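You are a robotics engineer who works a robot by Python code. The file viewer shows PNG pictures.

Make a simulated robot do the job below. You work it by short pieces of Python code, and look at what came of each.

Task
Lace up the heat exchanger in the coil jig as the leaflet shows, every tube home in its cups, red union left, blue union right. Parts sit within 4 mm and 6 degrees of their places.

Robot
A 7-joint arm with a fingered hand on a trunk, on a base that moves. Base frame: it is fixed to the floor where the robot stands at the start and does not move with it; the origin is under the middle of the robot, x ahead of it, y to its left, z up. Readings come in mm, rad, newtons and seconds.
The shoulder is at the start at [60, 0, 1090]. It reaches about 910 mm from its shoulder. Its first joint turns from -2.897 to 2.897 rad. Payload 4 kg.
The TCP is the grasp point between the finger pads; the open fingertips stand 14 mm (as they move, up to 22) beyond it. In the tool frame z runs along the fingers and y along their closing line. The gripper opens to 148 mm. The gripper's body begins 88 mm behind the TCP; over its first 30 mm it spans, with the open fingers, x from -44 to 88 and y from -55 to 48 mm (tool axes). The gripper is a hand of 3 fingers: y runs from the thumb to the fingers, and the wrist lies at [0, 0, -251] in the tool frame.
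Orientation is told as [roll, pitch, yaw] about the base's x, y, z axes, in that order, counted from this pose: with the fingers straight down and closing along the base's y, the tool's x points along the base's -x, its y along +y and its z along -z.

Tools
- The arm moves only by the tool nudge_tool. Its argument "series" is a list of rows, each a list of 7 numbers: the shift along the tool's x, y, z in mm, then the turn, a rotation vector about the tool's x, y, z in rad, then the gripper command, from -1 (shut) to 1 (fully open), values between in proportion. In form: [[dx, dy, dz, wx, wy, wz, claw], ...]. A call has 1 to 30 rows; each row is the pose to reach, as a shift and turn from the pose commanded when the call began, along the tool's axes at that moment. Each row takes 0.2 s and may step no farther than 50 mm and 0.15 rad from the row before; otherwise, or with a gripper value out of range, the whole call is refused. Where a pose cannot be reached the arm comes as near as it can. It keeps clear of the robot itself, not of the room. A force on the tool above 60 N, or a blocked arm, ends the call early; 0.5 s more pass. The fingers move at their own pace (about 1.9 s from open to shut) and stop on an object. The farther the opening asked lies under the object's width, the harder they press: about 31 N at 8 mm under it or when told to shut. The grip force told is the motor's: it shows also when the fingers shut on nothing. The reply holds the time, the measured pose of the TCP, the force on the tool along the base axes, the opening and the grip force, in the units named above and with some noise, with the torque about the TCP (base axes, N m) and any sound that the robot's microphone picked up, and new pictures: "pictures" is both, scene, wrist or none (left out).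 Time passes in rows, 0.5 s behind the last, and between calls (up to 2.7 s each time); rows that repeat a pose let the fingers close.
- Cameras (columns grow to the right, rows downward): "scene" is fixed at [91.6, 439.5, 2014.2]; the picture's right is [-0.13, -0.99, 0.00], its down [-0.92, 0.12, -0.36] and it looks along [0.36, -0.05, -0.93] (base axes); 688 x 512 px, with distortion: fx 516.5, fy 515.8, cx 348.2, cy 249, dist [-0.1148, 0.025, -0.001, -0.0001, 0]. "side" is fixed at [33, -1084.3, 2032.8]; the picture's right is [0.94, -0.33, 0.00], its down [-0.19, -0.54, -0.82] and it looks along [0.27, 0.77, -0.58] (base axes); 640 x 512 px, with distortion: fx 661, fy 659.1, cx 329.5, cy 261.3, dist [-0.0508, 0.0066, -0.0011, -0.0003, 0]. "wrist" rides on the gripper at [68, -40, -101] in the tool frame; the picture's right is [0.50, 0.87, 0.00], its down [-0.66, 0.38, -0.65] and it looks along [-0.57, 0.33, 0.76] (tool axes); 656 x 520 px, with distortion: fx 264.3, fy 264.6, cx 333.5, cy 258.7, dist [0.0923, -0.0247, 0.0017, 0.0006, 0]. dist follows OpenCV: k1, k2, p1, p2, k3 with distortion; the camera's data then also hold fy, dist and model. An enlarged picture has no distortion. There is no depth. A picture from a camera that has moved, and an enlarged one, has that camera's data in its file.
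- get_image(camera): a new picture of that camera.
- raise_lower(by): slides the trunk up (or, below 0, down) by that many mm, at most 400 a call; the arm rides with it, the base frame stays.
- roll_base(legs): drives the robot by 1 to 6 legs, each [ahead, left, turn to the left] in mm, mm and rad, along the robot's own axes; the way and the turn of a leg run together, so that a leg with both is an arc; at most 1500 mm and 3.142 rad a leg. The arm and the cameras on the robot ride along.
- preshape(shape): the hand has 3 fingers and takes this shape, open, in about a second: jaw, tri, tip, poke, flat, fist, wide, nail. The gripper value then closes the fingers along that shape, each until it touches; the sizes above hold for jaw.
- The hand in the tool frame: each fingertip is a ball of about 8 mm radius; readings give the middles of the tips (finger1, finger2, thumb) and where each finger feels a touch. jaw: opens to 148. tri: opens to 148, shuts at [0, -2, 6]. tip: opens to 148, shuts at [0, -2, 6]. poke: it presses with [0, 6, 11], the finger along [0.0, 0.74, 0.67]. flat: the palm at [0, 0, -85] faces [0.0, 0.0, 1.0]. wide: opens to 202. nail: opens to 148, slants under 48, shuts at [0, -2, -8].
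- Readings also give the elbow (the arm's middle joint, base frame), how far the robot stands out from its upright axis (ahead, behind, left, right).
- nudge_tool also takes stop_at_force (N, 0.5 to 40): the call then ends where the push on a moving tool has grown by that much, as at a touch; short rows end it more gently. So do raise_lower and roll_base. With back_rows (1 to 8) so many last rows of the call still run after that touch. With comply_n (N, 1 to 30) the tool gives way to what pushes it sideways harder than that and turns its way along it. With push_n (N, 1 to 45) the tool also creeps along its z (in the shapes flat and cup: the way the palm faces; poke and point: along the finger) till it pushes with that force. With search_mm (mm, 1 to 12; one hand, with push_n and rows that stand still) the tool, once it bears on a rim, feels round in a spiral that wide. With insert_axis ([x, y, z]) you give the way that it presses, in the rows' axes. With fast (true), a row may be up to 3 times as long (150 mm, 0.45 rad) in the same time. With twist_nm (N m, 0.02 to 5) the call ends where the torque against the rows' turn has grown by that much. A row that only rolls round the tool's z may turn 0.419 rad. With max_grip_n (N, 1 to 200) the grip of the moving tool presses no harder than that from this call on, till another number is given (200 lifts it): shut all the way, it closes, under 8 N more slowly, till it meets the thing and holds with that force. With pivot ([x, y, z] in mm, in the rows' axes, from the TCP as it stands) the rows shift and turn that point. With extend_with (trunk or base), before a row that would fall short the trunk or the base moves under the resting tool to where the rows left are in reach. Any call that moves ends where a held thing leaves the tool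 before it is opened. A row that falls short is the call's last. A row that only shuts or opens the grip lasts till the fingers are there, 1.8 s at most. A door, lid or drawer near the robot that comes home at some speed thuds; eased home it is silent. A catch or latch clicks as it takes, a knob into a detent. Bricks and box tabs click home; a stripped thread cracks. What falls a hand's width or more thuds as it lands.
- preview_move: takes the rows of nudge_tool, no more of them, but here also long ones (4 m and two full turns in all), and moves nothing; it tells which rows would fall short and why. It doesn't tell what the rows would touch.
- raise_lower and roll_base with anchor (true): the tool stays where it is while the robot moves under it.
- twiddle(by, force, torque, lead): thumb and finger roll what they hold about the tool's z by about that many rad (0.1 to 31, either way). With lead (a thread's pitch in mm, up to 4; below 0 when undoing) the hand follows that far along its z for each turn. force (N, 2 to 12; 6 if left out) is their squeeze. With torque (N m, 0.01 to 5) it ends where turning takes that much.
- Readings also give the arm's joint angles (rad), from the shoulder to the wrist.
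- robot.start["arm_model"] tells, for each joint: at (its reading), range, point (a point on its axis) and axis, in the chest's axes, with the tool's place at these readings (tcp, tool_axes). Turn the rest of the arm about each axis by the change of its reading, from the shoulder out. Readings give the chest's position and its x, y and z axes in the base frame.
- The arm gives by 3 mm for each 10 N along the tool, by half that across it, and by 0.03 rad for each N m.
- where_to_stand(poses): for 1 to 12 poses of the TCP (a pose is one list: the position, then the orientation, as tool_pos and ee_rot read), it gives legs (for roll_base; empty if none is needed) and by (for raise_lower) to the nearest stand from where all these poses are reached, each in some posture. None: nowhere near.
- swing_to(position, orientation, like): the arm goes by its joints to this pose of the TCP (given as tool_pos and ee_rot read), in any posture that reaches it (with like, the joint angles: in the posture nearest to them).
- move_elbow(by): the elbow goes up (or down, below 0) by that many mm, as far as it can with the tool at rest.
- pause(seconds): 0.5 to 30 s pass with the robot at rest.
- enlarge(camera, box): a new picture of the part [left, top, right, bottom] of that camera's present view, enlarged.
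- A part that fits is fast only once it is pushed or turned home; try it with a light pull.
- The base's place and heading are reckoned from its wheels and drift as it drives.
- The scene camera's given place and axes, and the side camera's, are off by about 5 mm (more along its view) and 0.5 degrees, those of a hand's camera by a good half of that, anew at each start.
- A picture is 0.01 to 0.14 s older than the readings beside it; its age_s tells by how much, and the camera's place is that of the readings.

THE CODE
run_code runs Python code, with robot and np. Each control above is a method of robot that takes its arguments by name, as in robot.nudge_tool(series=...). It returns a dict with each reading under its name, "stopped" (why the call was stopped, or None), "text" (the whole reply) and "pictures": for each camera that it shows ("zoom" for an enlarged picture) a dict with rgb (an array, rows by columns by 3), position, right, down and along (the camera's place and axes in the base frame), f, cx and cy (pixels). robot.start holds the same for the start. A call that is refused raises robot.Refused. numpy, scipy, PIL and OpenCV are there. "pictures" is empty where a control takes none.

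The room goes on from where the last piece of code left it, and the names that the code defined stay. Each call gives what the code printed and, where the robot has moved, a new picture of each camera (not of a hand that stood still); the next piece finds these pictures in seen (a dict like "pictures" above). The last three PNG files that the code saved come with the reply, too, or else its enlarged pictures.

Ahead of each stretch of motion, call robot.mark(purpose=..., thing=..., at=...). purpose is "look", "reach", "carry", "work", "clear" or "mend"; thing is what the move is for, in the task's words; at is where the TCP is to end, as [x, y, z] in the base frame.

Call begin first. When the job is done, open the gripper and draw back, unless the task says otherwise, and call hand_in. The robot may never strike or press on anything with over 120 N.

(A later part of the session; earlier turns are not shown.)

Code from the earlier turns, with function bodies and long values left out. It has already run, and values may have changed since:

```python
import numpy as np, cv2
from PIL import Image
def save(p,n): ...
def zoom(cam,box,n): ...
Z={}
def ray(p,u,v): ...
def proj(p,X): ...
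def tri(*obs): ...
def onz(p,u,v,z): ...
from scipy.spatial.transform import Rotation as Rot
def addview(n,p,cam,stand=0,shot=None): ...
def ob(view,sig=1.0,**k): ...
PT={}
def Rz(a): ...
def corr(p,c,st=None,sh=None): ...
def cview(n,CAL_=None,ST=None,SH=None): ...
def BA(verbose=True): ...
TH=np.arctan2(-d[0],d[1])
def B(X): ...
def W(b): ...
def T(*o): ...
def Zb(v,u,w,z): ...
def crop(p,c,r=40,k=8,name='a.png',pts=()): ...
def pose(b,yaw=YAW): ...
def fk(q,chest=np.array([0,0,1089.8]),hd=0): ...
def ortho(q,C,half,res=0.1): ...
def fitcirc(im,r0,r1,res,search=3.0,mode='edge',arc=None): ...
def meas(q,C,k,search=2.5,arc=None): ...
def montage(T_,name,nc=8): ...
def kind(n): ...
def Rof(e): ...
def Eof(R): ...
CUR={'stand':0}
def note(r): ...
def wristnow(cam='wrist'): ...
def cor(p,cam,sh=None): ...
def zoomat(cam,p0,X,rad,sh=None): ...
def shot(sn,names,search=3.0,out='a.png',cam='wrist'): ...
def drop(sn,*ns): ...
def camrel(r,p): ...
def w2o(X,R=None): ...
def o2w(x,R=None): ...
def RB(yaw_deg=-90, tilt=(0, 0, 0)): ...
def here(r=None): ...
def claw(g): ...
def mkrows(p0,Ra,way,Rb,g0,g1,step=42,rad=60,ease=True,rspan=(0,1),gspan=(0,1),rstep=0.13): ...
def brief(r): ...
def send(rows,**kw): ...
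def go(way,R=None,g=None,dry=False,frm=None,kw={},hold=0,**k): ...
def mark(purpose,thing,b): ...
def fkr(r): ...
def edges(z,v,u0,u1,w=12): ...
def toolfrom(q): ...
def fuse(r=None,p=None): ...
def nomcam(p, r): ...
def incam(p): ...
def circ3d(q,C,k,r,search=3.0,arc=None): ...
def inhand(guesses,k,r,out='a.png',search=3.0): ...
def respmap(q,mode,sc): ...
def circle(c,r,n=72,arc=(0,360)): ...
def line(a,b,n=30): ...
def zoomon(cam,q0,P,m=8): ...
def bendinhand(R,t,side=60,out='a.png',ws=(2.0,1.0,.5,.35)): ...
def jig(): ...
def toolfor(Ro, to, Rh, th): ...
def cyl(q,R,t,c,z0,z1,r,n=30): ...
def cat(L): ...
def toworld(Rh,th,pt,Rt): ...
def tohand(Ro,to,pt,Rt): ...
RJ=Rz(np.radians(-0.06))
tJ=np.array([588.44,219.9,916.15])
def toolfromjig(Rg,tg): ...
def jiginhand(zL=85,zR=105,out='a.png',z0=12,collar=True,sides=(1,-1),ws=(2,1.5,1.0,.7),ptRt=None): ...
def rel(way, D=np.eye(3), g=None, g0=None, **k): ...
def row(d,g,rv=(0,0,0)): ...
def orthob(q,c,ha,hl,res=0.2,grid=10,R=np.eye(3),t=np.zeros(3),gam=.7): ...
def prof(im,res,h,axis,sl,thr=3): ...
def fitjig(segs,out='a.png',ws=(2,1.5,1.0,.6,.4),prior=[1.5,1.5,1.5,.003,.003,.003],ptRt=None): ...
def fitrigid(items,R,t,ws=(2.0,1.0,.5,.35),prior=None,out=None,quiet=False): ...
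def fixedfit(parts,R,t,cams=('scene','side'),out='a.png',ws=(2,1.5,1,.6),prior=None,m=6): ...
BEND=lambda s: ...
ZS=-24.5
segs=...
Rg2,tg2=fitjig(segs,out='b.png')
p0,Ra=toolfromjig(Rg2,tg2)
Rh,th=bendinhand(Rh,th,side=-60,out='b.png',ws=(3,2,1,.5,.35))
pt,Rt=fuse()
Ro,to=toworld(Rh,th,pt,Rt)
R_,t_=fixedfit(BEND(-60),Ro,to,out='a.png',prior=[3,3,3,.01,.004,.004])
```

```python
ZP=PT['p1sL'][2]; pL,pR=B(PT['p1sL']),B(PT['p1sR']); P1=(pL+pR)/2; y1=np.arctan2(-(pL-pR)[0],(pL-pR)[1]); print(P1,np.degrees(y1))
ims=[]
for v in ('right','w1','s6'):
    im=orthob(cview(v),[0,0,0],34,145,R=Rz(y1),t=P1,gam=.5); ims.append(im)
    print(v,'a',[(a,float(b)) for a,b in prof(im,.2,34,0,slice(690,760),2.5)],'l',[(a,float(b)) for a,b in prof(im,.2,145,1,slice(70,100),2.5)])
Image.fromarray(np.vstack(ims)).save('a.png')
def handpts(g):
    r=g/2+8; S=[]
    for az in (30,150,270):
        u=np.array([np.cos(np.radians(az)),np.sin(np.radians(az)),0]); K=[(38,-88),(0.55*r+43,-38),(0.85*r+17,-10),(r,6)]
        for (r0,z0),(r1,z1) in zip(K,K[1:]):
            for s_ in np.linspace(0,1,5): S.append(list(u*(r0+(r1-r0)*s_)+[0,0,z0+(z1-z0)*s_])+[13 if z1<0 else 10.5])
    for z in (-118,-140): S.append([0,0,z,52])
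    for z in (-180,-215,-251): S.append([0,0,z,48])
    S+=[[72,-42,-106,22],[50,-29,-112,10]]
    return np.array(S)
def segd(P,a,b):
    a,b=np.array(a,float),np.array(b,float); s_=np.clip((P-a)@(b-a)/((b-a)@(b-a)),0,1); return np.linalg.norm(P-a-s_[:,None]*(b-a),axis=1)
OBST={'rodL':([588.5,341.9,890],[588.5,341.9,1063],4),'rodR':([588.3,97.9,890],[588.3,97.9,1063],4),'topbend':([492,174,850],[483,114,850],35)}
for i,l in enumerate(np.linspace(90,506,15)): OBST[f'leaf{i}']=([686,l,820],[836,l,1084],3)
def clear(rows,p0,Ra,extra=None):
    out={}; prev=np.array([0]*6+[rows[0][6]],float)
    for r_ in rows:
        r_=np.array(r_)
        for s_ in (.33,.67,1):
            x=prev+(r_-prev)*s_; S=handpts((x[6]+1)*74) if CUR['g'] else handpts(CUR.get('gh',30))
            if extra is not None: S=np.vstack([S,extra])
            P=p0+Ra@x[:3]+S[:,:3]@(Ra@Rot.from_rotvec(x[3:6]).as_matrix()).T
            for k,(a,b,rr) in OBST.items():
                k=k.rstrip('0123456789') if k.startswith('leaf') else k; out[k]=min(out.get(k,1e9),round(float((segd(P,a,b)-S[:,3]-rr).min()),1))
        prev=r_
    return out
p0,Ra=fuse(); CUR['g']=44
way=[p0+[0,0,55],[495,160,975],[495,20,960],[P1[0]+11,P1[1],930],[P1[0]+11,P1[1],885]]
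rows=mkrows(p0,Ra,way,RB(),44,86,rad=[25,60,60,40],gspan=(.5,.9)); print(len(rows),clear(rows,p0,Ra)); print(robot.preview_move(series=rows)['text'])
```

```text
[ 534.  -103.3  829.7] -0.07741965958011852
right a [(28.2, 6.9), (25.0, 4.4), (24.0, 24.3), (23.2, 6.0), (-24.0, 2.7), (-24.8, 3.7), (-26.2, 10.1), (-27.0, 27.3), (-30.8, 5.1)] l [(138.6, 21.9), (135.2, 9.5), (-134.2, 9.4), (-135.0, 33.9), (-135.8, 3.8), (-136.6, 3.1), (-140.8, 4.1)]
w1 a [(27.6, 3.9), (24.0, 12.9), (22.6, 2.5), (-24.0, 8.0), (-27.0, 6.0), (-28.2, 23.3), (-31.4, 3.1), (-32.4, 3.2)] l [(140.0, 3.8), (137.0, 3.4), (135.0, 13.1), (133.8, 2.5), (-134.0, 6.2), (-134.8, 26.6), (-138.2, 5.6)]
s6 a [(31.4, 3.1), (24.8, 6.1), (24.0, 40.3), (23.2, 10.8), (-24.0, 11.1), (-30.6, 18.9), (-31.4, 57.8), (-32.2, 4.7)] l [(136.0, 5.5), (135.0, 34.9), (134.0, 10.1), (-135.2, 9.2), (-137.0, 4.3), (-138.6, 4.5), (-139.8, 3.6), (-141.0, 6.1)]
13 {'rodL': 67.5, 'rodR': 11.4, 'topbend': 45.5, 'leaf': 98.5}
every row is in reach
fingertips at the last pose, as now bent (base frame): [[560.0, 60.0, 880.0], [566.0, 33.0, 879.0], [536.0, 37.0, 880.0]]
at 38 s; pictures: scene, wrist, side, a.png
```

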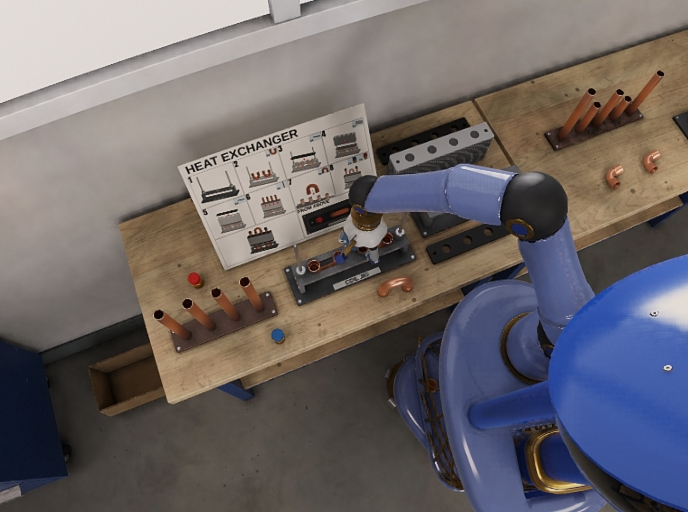

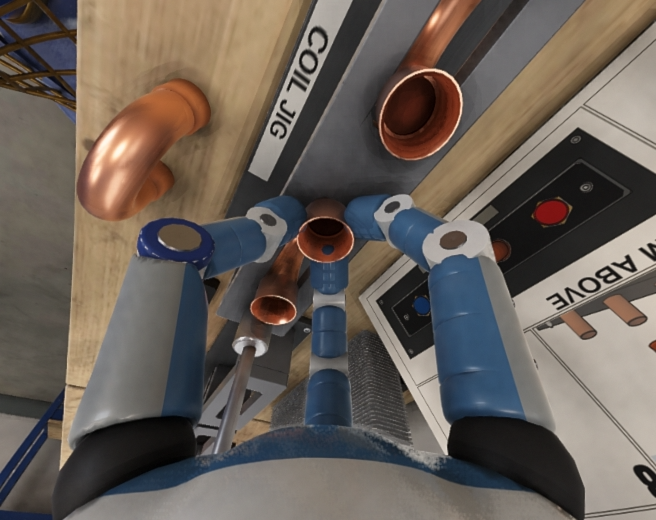

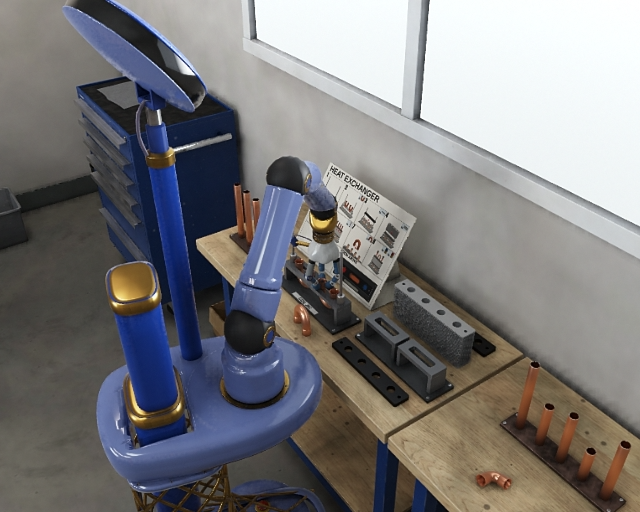

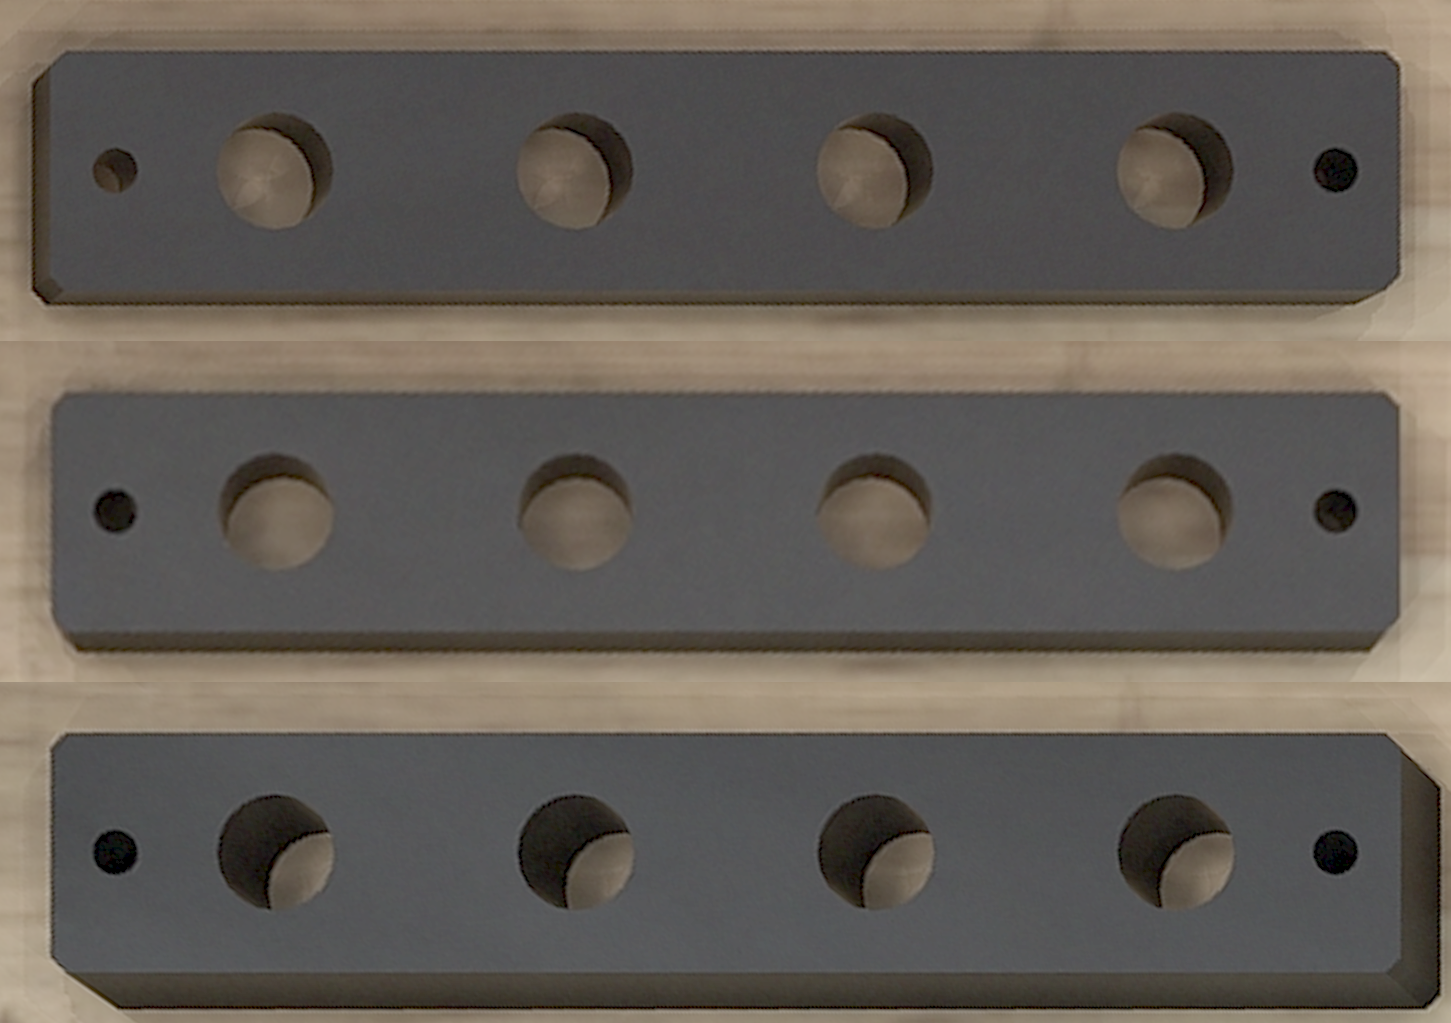

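```python
def join(first,way,R,g1,p0,Ra,g0,**k):
    """release rows (tool-frame rows) followed by a path that starts where they end"""
    off=np.array(first[-1][:3]); rows=mkrows(p0+Ra@off,Ra,way,R,g0,g1,**k)
    return first+[list(np.array(r_[:3])+off)+r_[3:] for r_ in rows]
way=[p0+[0,0,60],[484,172,975],[484,20,960],[P1[0]+11,P1[1],930],[P1[0]+11,P1[1],880]]
rows=join([row([0,0,.5],44),row([0,0,1],44),row([0,0,2],44)],way,RB(),86,p0,Ra,44,rad=[25,50,60,40],gspan=(.5,.85))
print(clear(rows,p0,Ra))
mark('clear','U bend',p0+[0,0,60])
mark('reach','plate',[P1[0]+11,P1[1],836])
r=send([[float(v) for v in r_] for r_ in rows]); CUR['g']=86
print(fuse()[0])
R_,t_=fixedfit(BEND(-60),RJ,tJ+[0,-30,-6.5],out='a.png'); print(t_-tJ,t_+R_@[0,-60,0]-tJ)
```

```text
{'rodL': 67.5, 'rodR': 17.2, 'topbend': 42.1, 'leaf': 95.9}
t 42.6 stop None | bench [ 545.  -102.2  878.5] rot [0.34, 0.34, 0.0] | F [-1.1  0.2 -0.2] M [0.05, -0.01, 0.0] gap 85.7 grip 0.1 tips [[43.8, 25.9, 6.3], [-43.9, 25.8, 6.0], [-0.2, -50.7, 5.9]]
    ["joints allow a turn about the tool's z of: [4.189, -4.014]"]
[ 544.5 -102.5  878.4]
fit t [587.97, 189.92, 909.68] rot [-0.12, -0.15, -0.04] good 0.87 sd [0.13, 0.07, 0.19, 0.24, 0.76, 0.17]
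[ -0.5 -30.   -6.5] [ -0.5 -90.   -6.3]
at 43 s; pictures: scene, wrist, side, a.png
```

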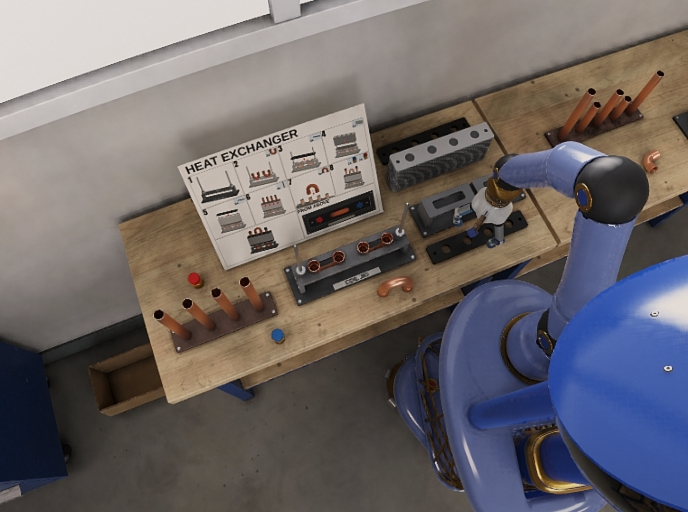

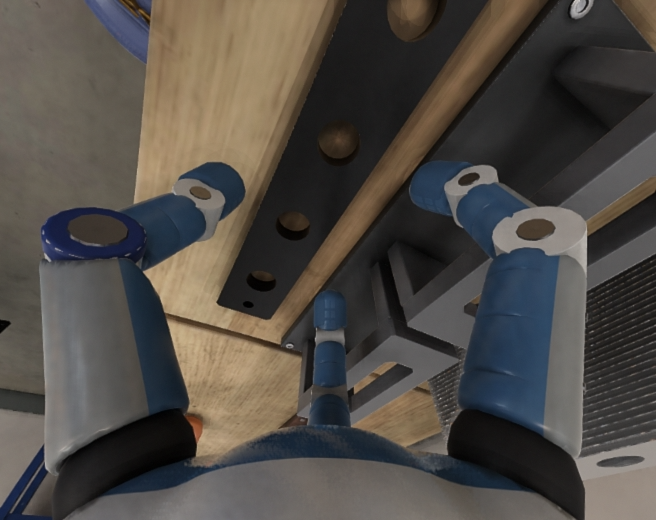

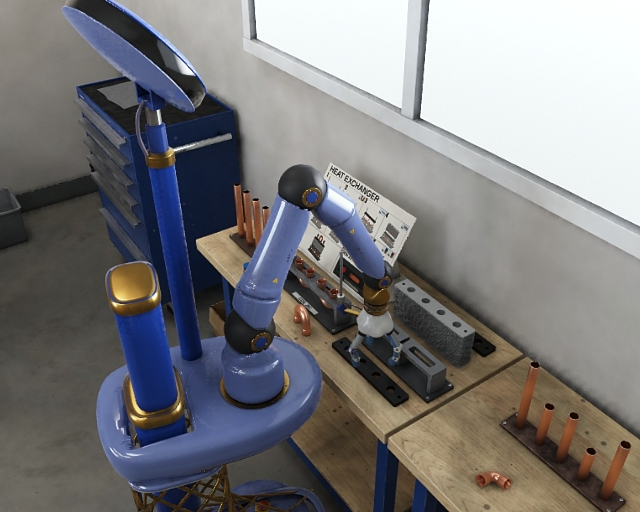

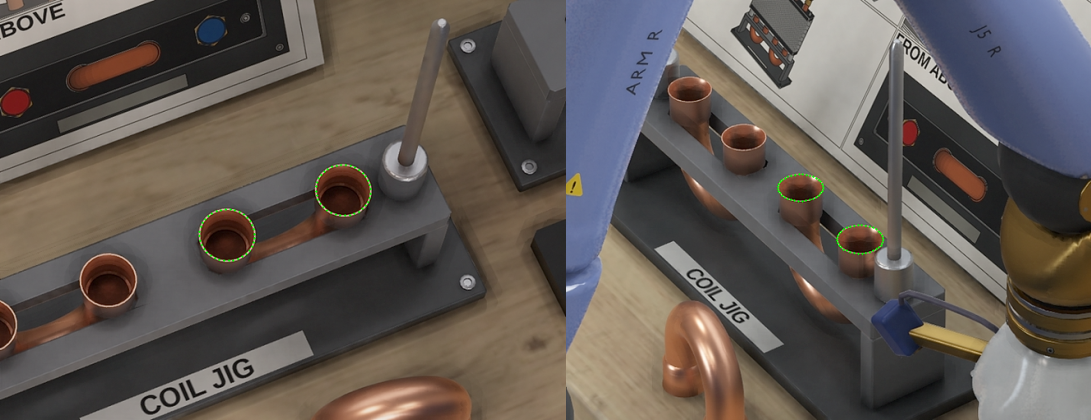

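```python
def platemodel(ls=(90,30,-30,-90),small=(-122,),edge=True):
    L=[circle([0,l,0],11.5,48) for l in ls]+[circle([0,l,0],4.5,24) for l in small]
    return L
def fitheld(groups,R,t,out='a.png',ws=(2,1.5,1,.5,.35),prior=None,m=10):
    q0=incam(wristnow()); items=[]
    for L in groups:
        L=L(q0,R,t) if callable(L) else L
        q=incam(zoomon('wrist',q0,np.vstack([l[0] for l in L])@R.T+t,m)); items+=[(q,l[0],l[1],l[2] if len(l)>2 else 'edge') for l in L]
    return fitrigid(items,R,t,ws=ws,out=out,prior=prior)
PG=lambda:[[circle([0,30,0],11.5,48)],[circle([0,-30,0],11.5,48)],[circle([0,-90,0],11.5,48),circle([0,-122,0],4.5,24)]]
pt,Rt=fuse(); Rg,tg=tohand(Rz(y1),P1,pt,Rt); print(tg)
Rh,th=fitheld(PG()+[[circle([0,90,0],11.5,48)]],Rg,tg,prior=[3,3,3,.003,.003,.01])
q0=incam(wristnow())
for nm,uv in (('knuckle',(535,230)),('distal',(469,179))):
    o,d_=ray(q0,*uv); o,d_=B(o),B(d_); nrm=np.array([-.866,.5,0]); u=np.array([.5,.866,0])
    X=o+d_*(11-o@nrm)/(d_@nrm); print(nm,X@u,X[2])
```

```text
[-10.2  -1.1 -48.8]
fit t [-11.07, -1.25, -47.98] rot [-0.38, -0.35, -0.02] good 0.82 sd [0.04, 0.05, 0.13, 0.06, 0.16, 0.03]
knuckle 63.05997382515262 47.28979193077448
distal 60.0959885092449 15.82604260788311
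at 43 s; pictures: none, as the robot has not moved
```

```python
_hs=np.hstack
def gridsave(L,out):
    n=2 if len(L) in (2,4) else min(3,len(L)); w=max(i.shape[1] for i in L); L=[np.pad(i,((0,0),(0,w-i.shape[1]),(0,0))) for i in L]
    while len(L)%n: L.append(np.zeros_like(L[0]))
    Image.fromarray(np.vstack([np.hstack(L[i:i+n]) for i in range(0,len(L),n)])).save(out)
_fr=fitrigid
def fitrigid(items,R,t,ws=(2.0,1.0,.5,.35),prior=None,out=None,quiet=False):
    R,t=_fr(items,R,t,ws,prior,None,quiet)
    if out:
        ims={}
        for q,M,Tn,mode in items:
            im=ims.setdefault(id(q['rgb']),np.ascontiguousarray((255*(q['rgb']/255.)**.7).astype(np.uint8)))
            for u,v in proj(q,(M@R.T+t)@Rz(TH).T)[::2]:
                if abs(u)<5000 and abs(v)<5000: cv2.circle(im,(int(round(u)),int(round(v))),2,(0,255,0),-1)
        gridsave([cv2.resize(i,(int(i.shape[1]*380/i.shape[0]),380),interpolation=cv2.INTER_AREA) for i in ims.values()],out)
    return R,t
rv=Rot.from_matrix(Rh).as_rotvec()*[.9,.9,1]
d=th+Rh@[11.8,0,0]
r=send([row(d*[1,1,0]*f+[0,0,-z],86,rv*f) for f,z in ((.5,8),(1,22),(1,33),(1,39))])
Rh,th=fitheld(PG(),np.eye(3),np.array([-11.8,0,-9.]),prior=[3,3,3,.005,.005,.01],ws=(3,2,1,.5,.35))
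```

```text
t 43.8 stop None | bench [ 546.9 -104.1  839.7] rot [0.11, -0.0, -0.06] | F [ 0.2 -0.6  0. ] M [0.0, 0.0, -0.02] gap 85.7 grip 0.0 tips [[43.8, 25.9, 6.3], [-43.9, 25.8, 6.0], [-0.2, -50.7, 5.9]]
    ["joints allow a turn about the tool's z of: [4.189, -4.014]"]
fit t [-13.05, 0.79, -8.8] rot [-0.07, 0.03, 0.02] good 0.95 sd [0.08, 0.13, 0.22, 0.08, 0.24, 0.04]
at 44 s; pictures: scene, wrist, side, a.png
```

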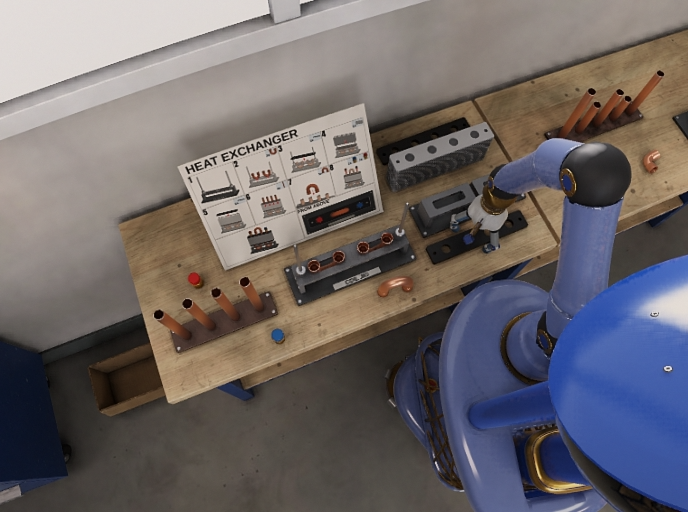

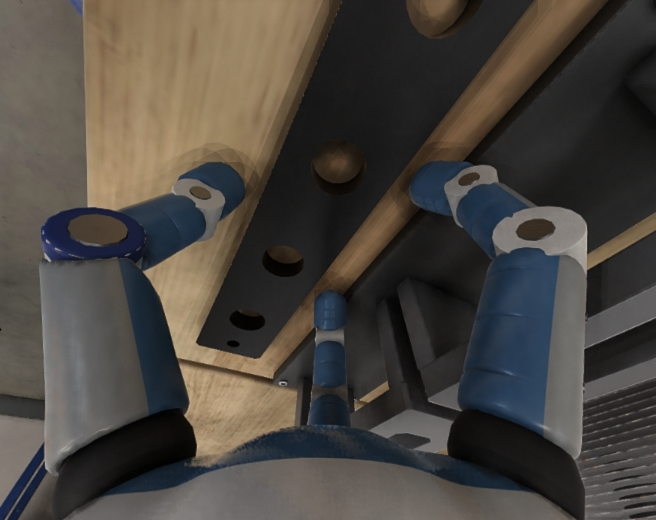

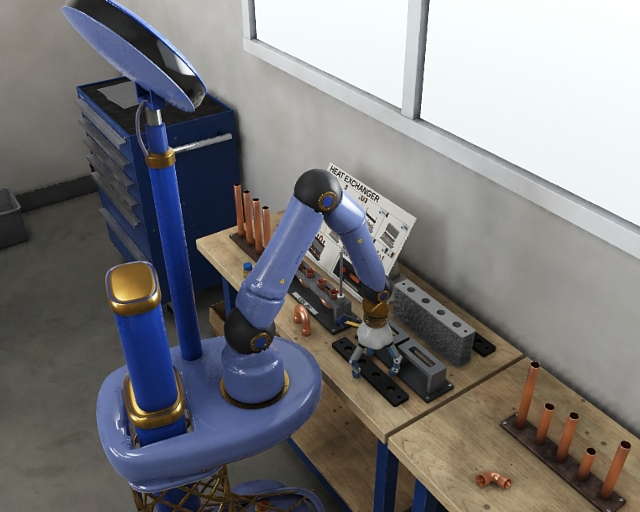

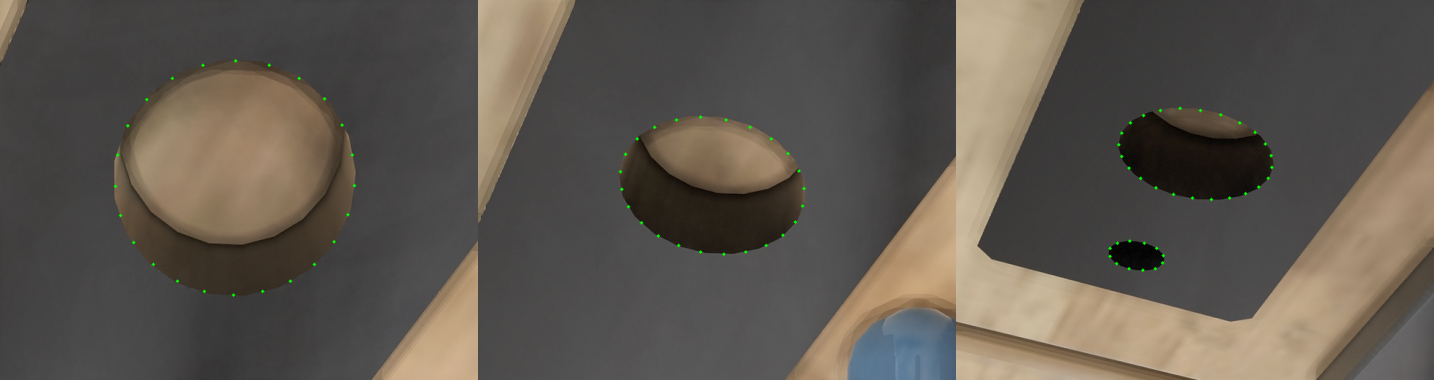

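```python
r=send([row([-.3,.4,-2.5],86),row([-.5,.7,-5.2],86)],stop_at_force=3)
r=send([row([0,0,0],74),row([0,0,0],50),row([0,0,0],50)],max_grip_n=200); CUR['g']=50
Rh,th=fitheld(PG(),np.eye(3),np.array([-12.8,0,-4.]),prior=[3,3,3,.02,.02,.02],ws=(3,2,1,.5,.35))
```

```text
t 45.0 stop stopped in row 2: the force on the tool changed by as much as was asked; the commanded pose now lies on the row's line, as far along as the tool got | bench [ 546.2 -103.8  836.2] rot [0.11, -0.11, -0.06] | F [-0.1  0.3  0.7] M [-0.04, -0.05, 0.04] gap 85.7 grip 0.0 tips [[43.8, 25.9, 6.3], [-43.9, 25.8, 6.0], [-0.2, -50.7, 5.9]]
    ['touch: [-, [-47.6, 23.9, 15.3], -]', "joints allow a turn about the tool's z of: [4.189, -4.014]", "stopped in row 2: the force on the tool changed by as much as was asked; the commanded pose now lies on the row's line, as far along as the tool got"]
t 46.5 stop None | bench [ 546.2 -103.7  835.7] rot [0.11, -0.0, -0.06] | F [-0.1  0.1 -0.4] M [-0.0, 0.02, -0.01] gap 53.4 grip 21.0 tips [[10.8, 18.4, 0.5], [-12.7, 18.1, -0.1], [-0.3, -39.6, 4.6]]
    ['mean force: [0.16, 0.03, 0.46]', 'touch: [[10.6, 12.9, 2.4], [-12.0, 12.9, 2.9], [-1.0, -35.1, 4.3]]', "joints allow a turn about the tool's z of: [4.189, -4.014]"]
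fit t [-11.63, 0.29, -2.7] rot [-0.1, -2.32, -0.43] good 0.92 sd [0.08, 0.14, 0.22, 0.08, 0.41, 0.04]
at 47 s; pictures: scene, wrist, side, a.png
```

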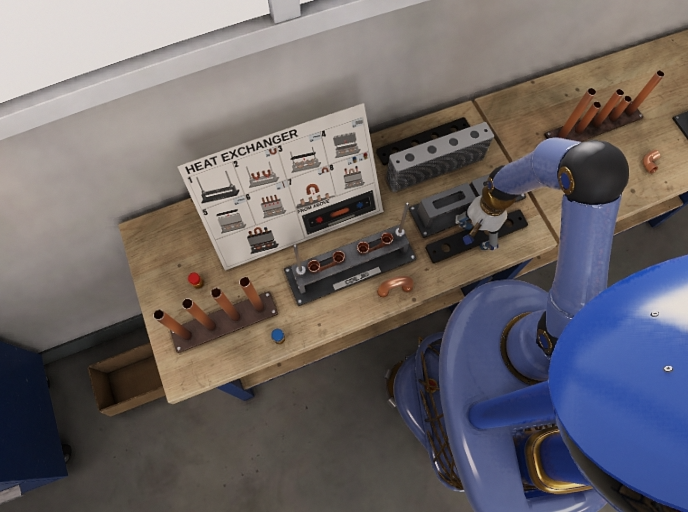

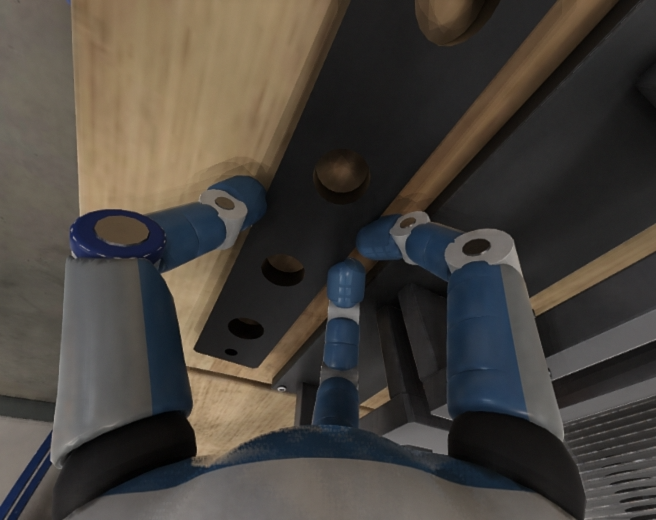

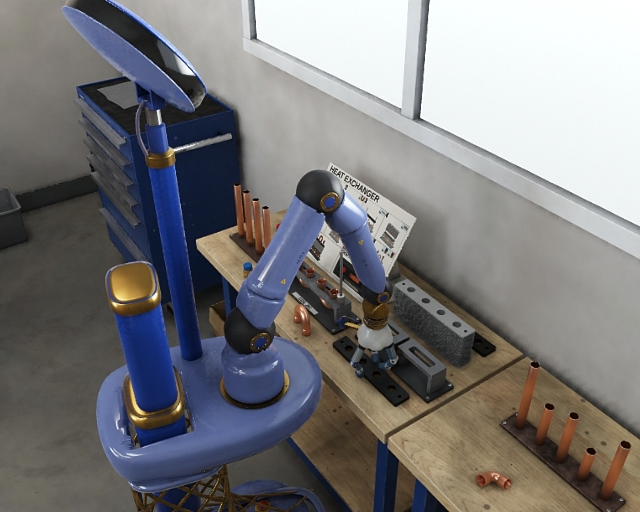

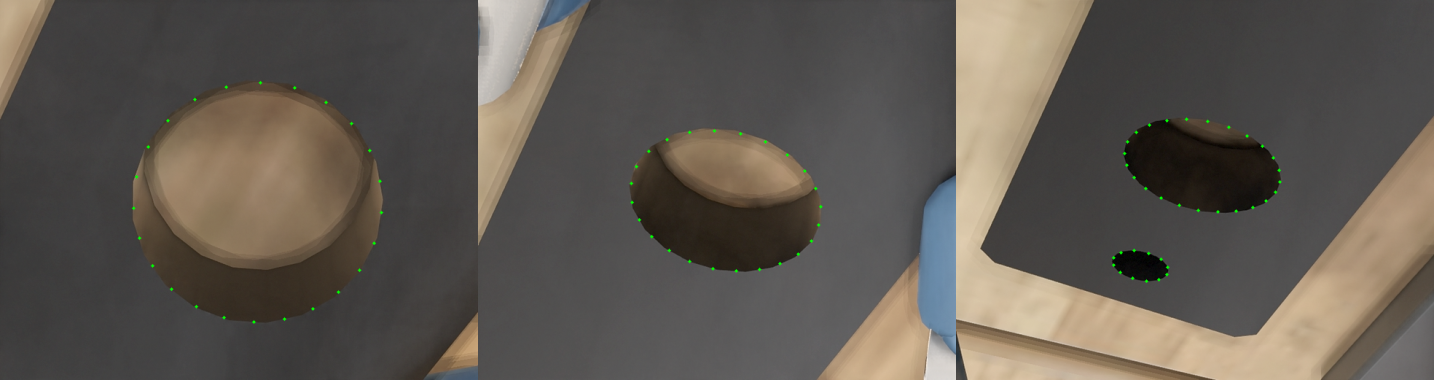

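```python
mark('carry','plate',[600,220,932])
r=send([row([0,0,z],50) for z in (2,6,13,22,30)])
Rh,th=fitheld(PG(),Rh,th,prior=[3,3,3,.05,.05,.05],ws=(3,2,1,.5,.35))
Z['sd']=zoom('side',[325,310,425,410],'c.png')
```

```text
t 47.9 stop None | bench [ 545.1 -103.4  865.1] rot [0.11, -0.11, -0.06] | F [ 1.  -0.3 -1.6] M [-0.02, -0.0, 0.01] gap 52.2 grip 9.4 tips [[13.8, 17.9, 1.7], [-14.4, 17.8, 1.9], [0.1, -40.0, 5.6]]
    ['touch: [[13.6, 12.9, 1.8], [-13.9, 12.7, 2.3], [-0.1, -34.5, 6.4]]', "joints allow a turn about the tool's z of: [4.189, -4.014]"]
fit t [-11.67, 0.46, -4.3] rot [-0.77, -2.7, -0.26] good 0.98 sd [0.06, 0.11, 0.2, 0.08, 0.4, 0.04]
at 48 s; pictures: scene, wrist, side, a.png, c.png
```

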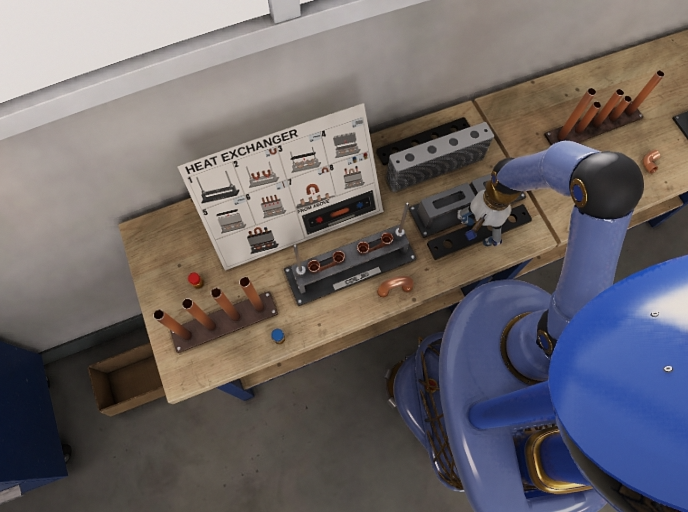

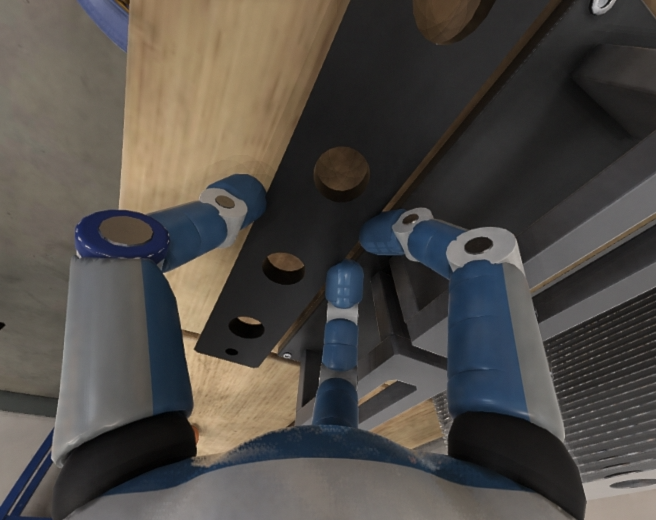

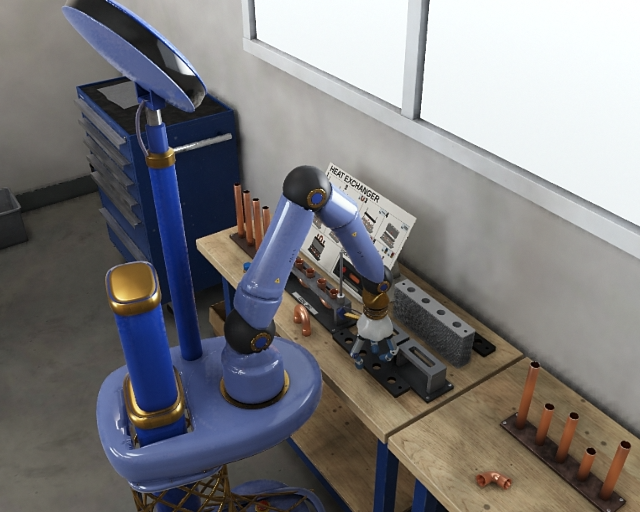

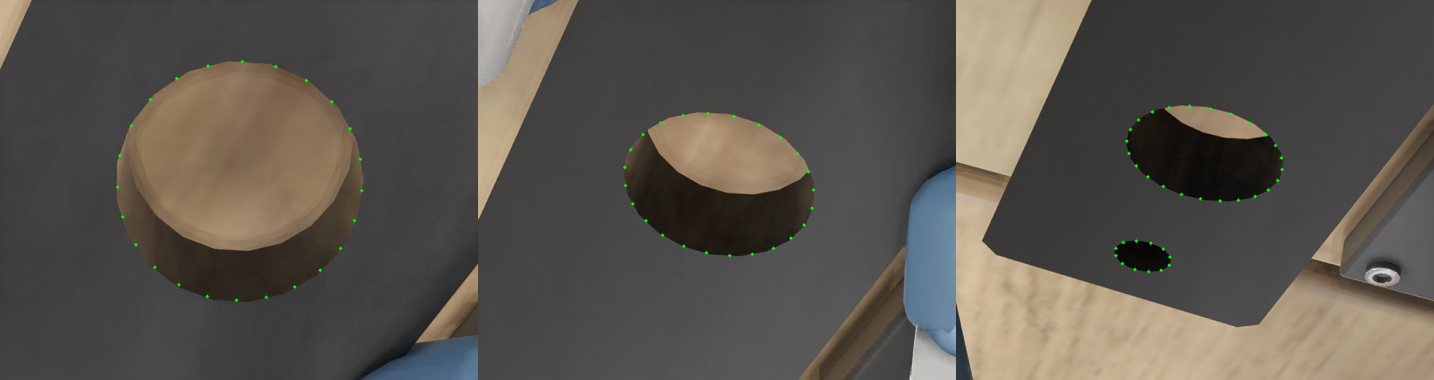

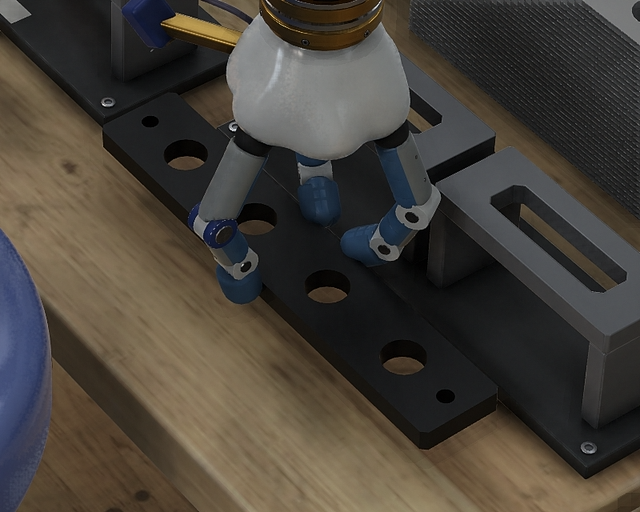

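```python
r=note(robot.pause(seconds=1.5)); brief(r)
Rh,th=fitheld(PG(),Rh,th,prior=[3,3,3,.05,.05,.05],ws=(2,1,.5,.35),out=None)
zoom('wrist',[300,190,440,310],'c.png')
```

```text
t 49.4 stop None | bench [ 545.3 -103.5  864.7] rot [0.11, -0.11, -0.06] | F [-0.9  0.2 -1.8] M [-0.01, 0.01, 0.01] gap 51.8 grip 8.9 tips [[14.1, 18.5, 2.1], [-14.8, 19.3, 1.5], [0.1, -40.0, 5.6]]
    ['mean force: [0.05, 0.24, -1.76]', 'touch: [[13.0, 12.3, 2.2], [-14.9, 12.9, 1.8], [0.0, -35.3, 5.5]]']
fit t [-11.29, 0.54, -4.52] rot [0.27, -2.26, 0.07] good 0.97 sd [0.07, 0.11, 0.2, 0.08, 0.39, 0.04]
at 49 s; pictures: scene, wrist, side, c.png
```

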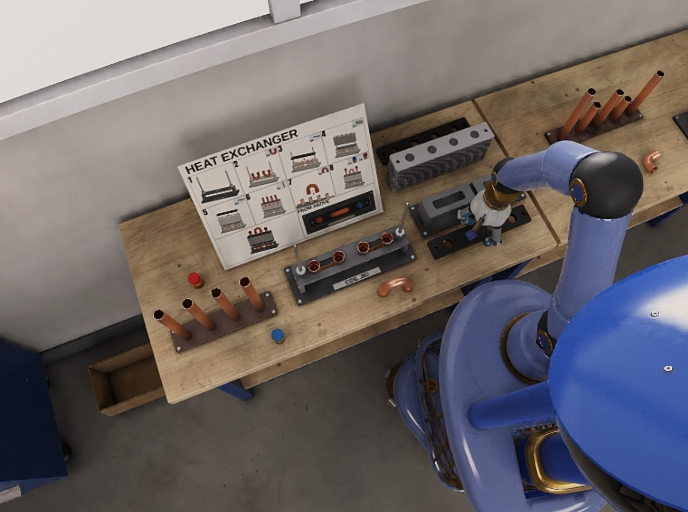

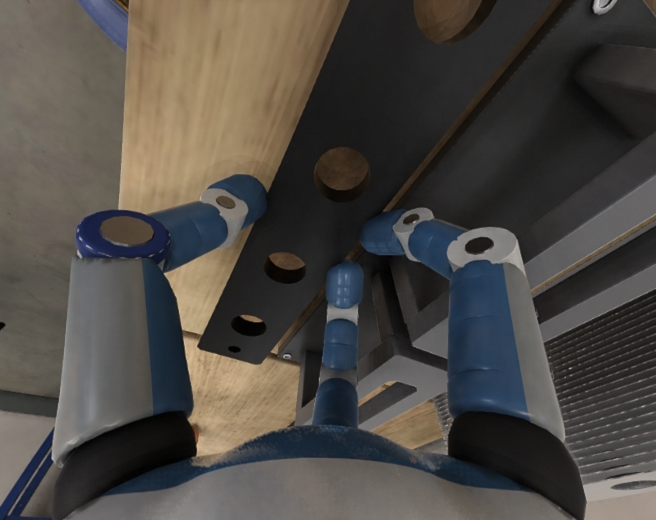

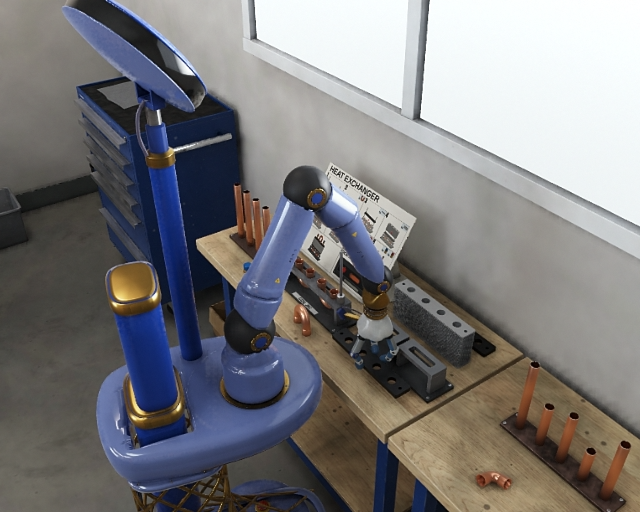

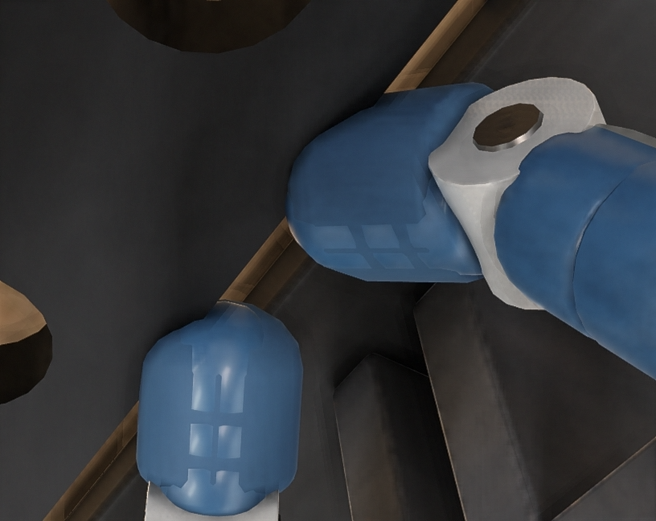

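```python
mark('mend','plate',[546,-103.5,832])
tl=np.radians(4.4)
r=send([row([0,0,-z],50,[0,tl*f,0]) for z,f in ((6,.3),(14,.7),(21,1),(26,1))])
r=send([row(Rot.from_rotvec([0,-tl,0]).apply([0,0,-z]),50) for z in (3,6,8,10)],stop_at_force=14)
print(fuse()[0])
Rh,th=fitheld(PG(),Rot.from_rotvec([0,-tl,0]).as_matrix(),np.array([-11.5,.5,-2.]),prior=[3,3,3,.05,.05,.05],ws=(3,2,1,.5,.35))
Z['sd']=zoom('side',[335,320,415,400],'c.png')
```

```text
t 50.7 stop None | bench [ 546.1 -105.1  837.6] rot [-0.11, 4.18, -0.06] | F [ 0.4 -0.  -2.7] M [-0.02, -0.01, -0.01] gap 52.5 grip 10.0 tips [[15.5, 19.0, 2.5], [-15.9, 19.0, 2.2], [0.1, -40.0, 5.6]]
    ['touch: [[15.6, 13.3, 3.4], [-16.7, 12.7, 3.2], [0.1, -35.3, 5.6]]', "joints allow a turn about the tool's z of: [4.189, -3.84]"]
t 52.0 stop None | bench [ 545.7 -104.2  831.7] rot [-0.11, 3.9, -0.06] | F [-2.1 -0.1 10.6] M [0.03, -0.01, 0.04] gap 53.2 grip 13.2 tips [[15.0, 17.5, 1.4], [-16.0, 18.7, 0.9], [0.1, -40.0, 5.6]]
    ['touch: [[15.6, 13.7, 1.1], [-15.1, 13.3, 2.1], [0.4, -35.1, 5.9]]', "joints allow a turn about the tool's z of: [4.189, -3.84]"]
[ 545.1 -103.7  832. ]
fit t [-11.57, 0.39, -3.05] rot [0.07, -3.83, -0.02] good 0.92 sd [0.08, 0.15, 0.23, 0.08, 0.42, 0.04]
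at 52 s; pictures: scene, wrist, side, a.png, c.png
```

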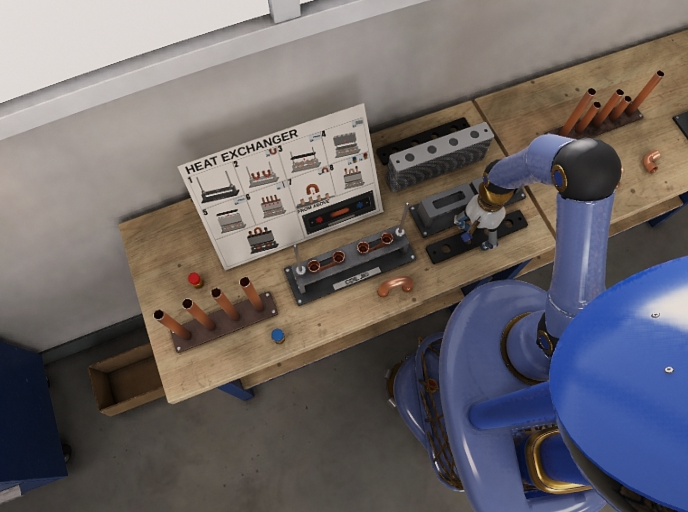

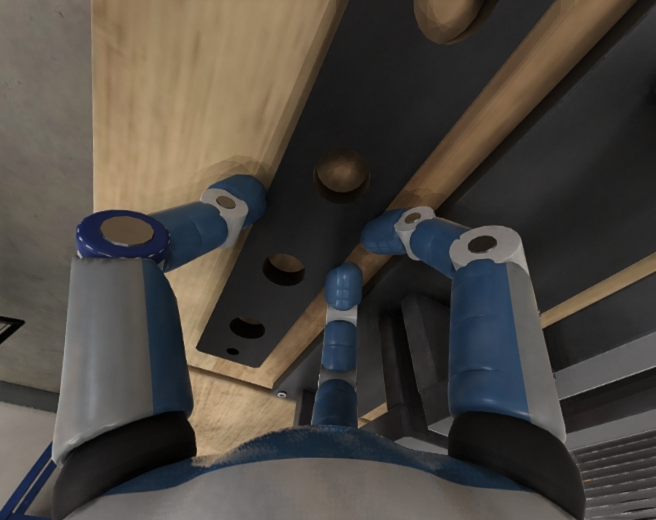

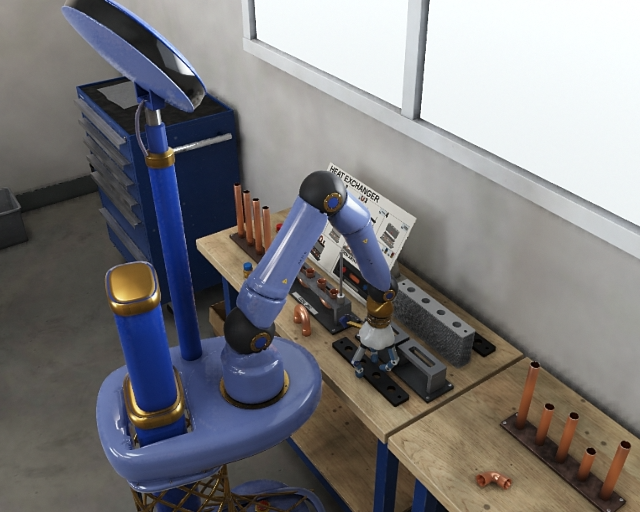

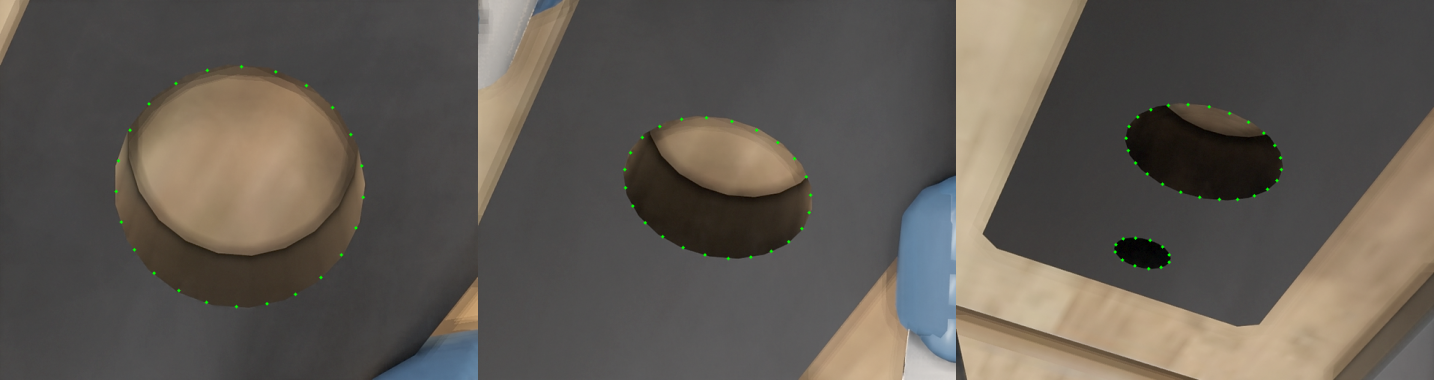

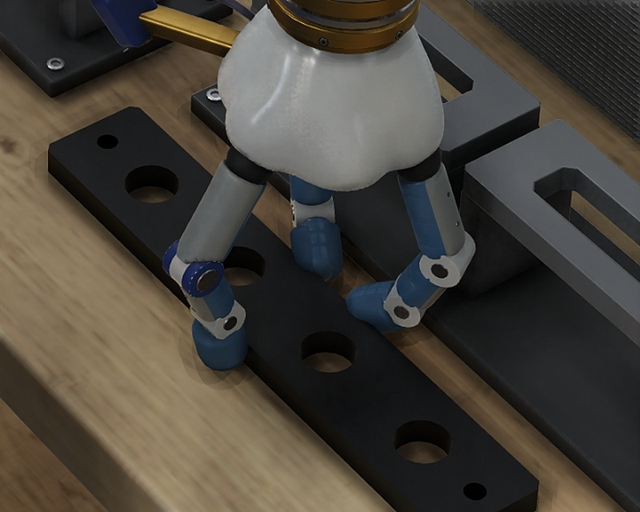

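```python
r=send([row([0,0,0],55),row([0,0,-.5],55,[0,.02,0]),row([0,0,-1],55,[0,.025,0])])
r=send([row([0,0,0],40),row([0,0,0],40),row([0,0,0],40)],max_grip_n=24); CUR['g']=40
print(fuse()[0])
Rh,th=fitheld(PG(),Rot.from_rotvec([0,-.09,0]).as_matrix(),np.array([-11.5,.5,-1.5]),prior=[3,3,3,.05,.05,.05],ws=(3,2,1,.5,.35))
Z['sd']=zoom('side',[335,320,415,400],'c.png')
```

```text
t 54.0 stop None | bench [ 546.8 -104.1  830.1] rot [-0.05, 5.21, -0.06] | F [0.8 0.2 9.4] M [-0.04, -0.09, 0.03] gap 56.2 grip 0.1 tips [[14.6, 20.4, 1.3], [-15.7, 19.7, 1.2], [-0.2, -41.9, 7.1]]
    ['touch: [[15.1, 14.3, 9.0], [-16.3, 14.5, 9.5], [0.5, -35.1, 6.1]]', "joints allow a turn about the tool's z of: [4.189, -3.84]"]
t 55.0 stop None | bench [ 545.7 -103.6  829.8] rot [0.01, 5.5, -0.11] | F [ 2.9 -0.1  5.6] M [0.01, 0.06, 0.01] gap 50.8 grip 23.9 tips [[7.7, 16.3, -0.3], [-8.0, 15.2, 0.3], [-0.2, -42.4, 6.1]]
    ['mean force: [1.67, 0.62, 8.49]', 'touch: [[8.1, 10.3, 5.1], [-7.6, 11.4, 4.7], [0.3, -36.9, 4.8]]', "joints allow a turn about the tool's z of: [4.189, -3.84]"]
[ 546.4 -102.7  830.2]
fit t [-13.67, 0.27, -1.21] rot [0.0, -5.47, -0.36] good 0.95 sd [0.08, 0.15, 0.22, 0.08, 0.41, 0.04]
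at 55 s; pictures: scene, wrist, side, a.png, c.png
```

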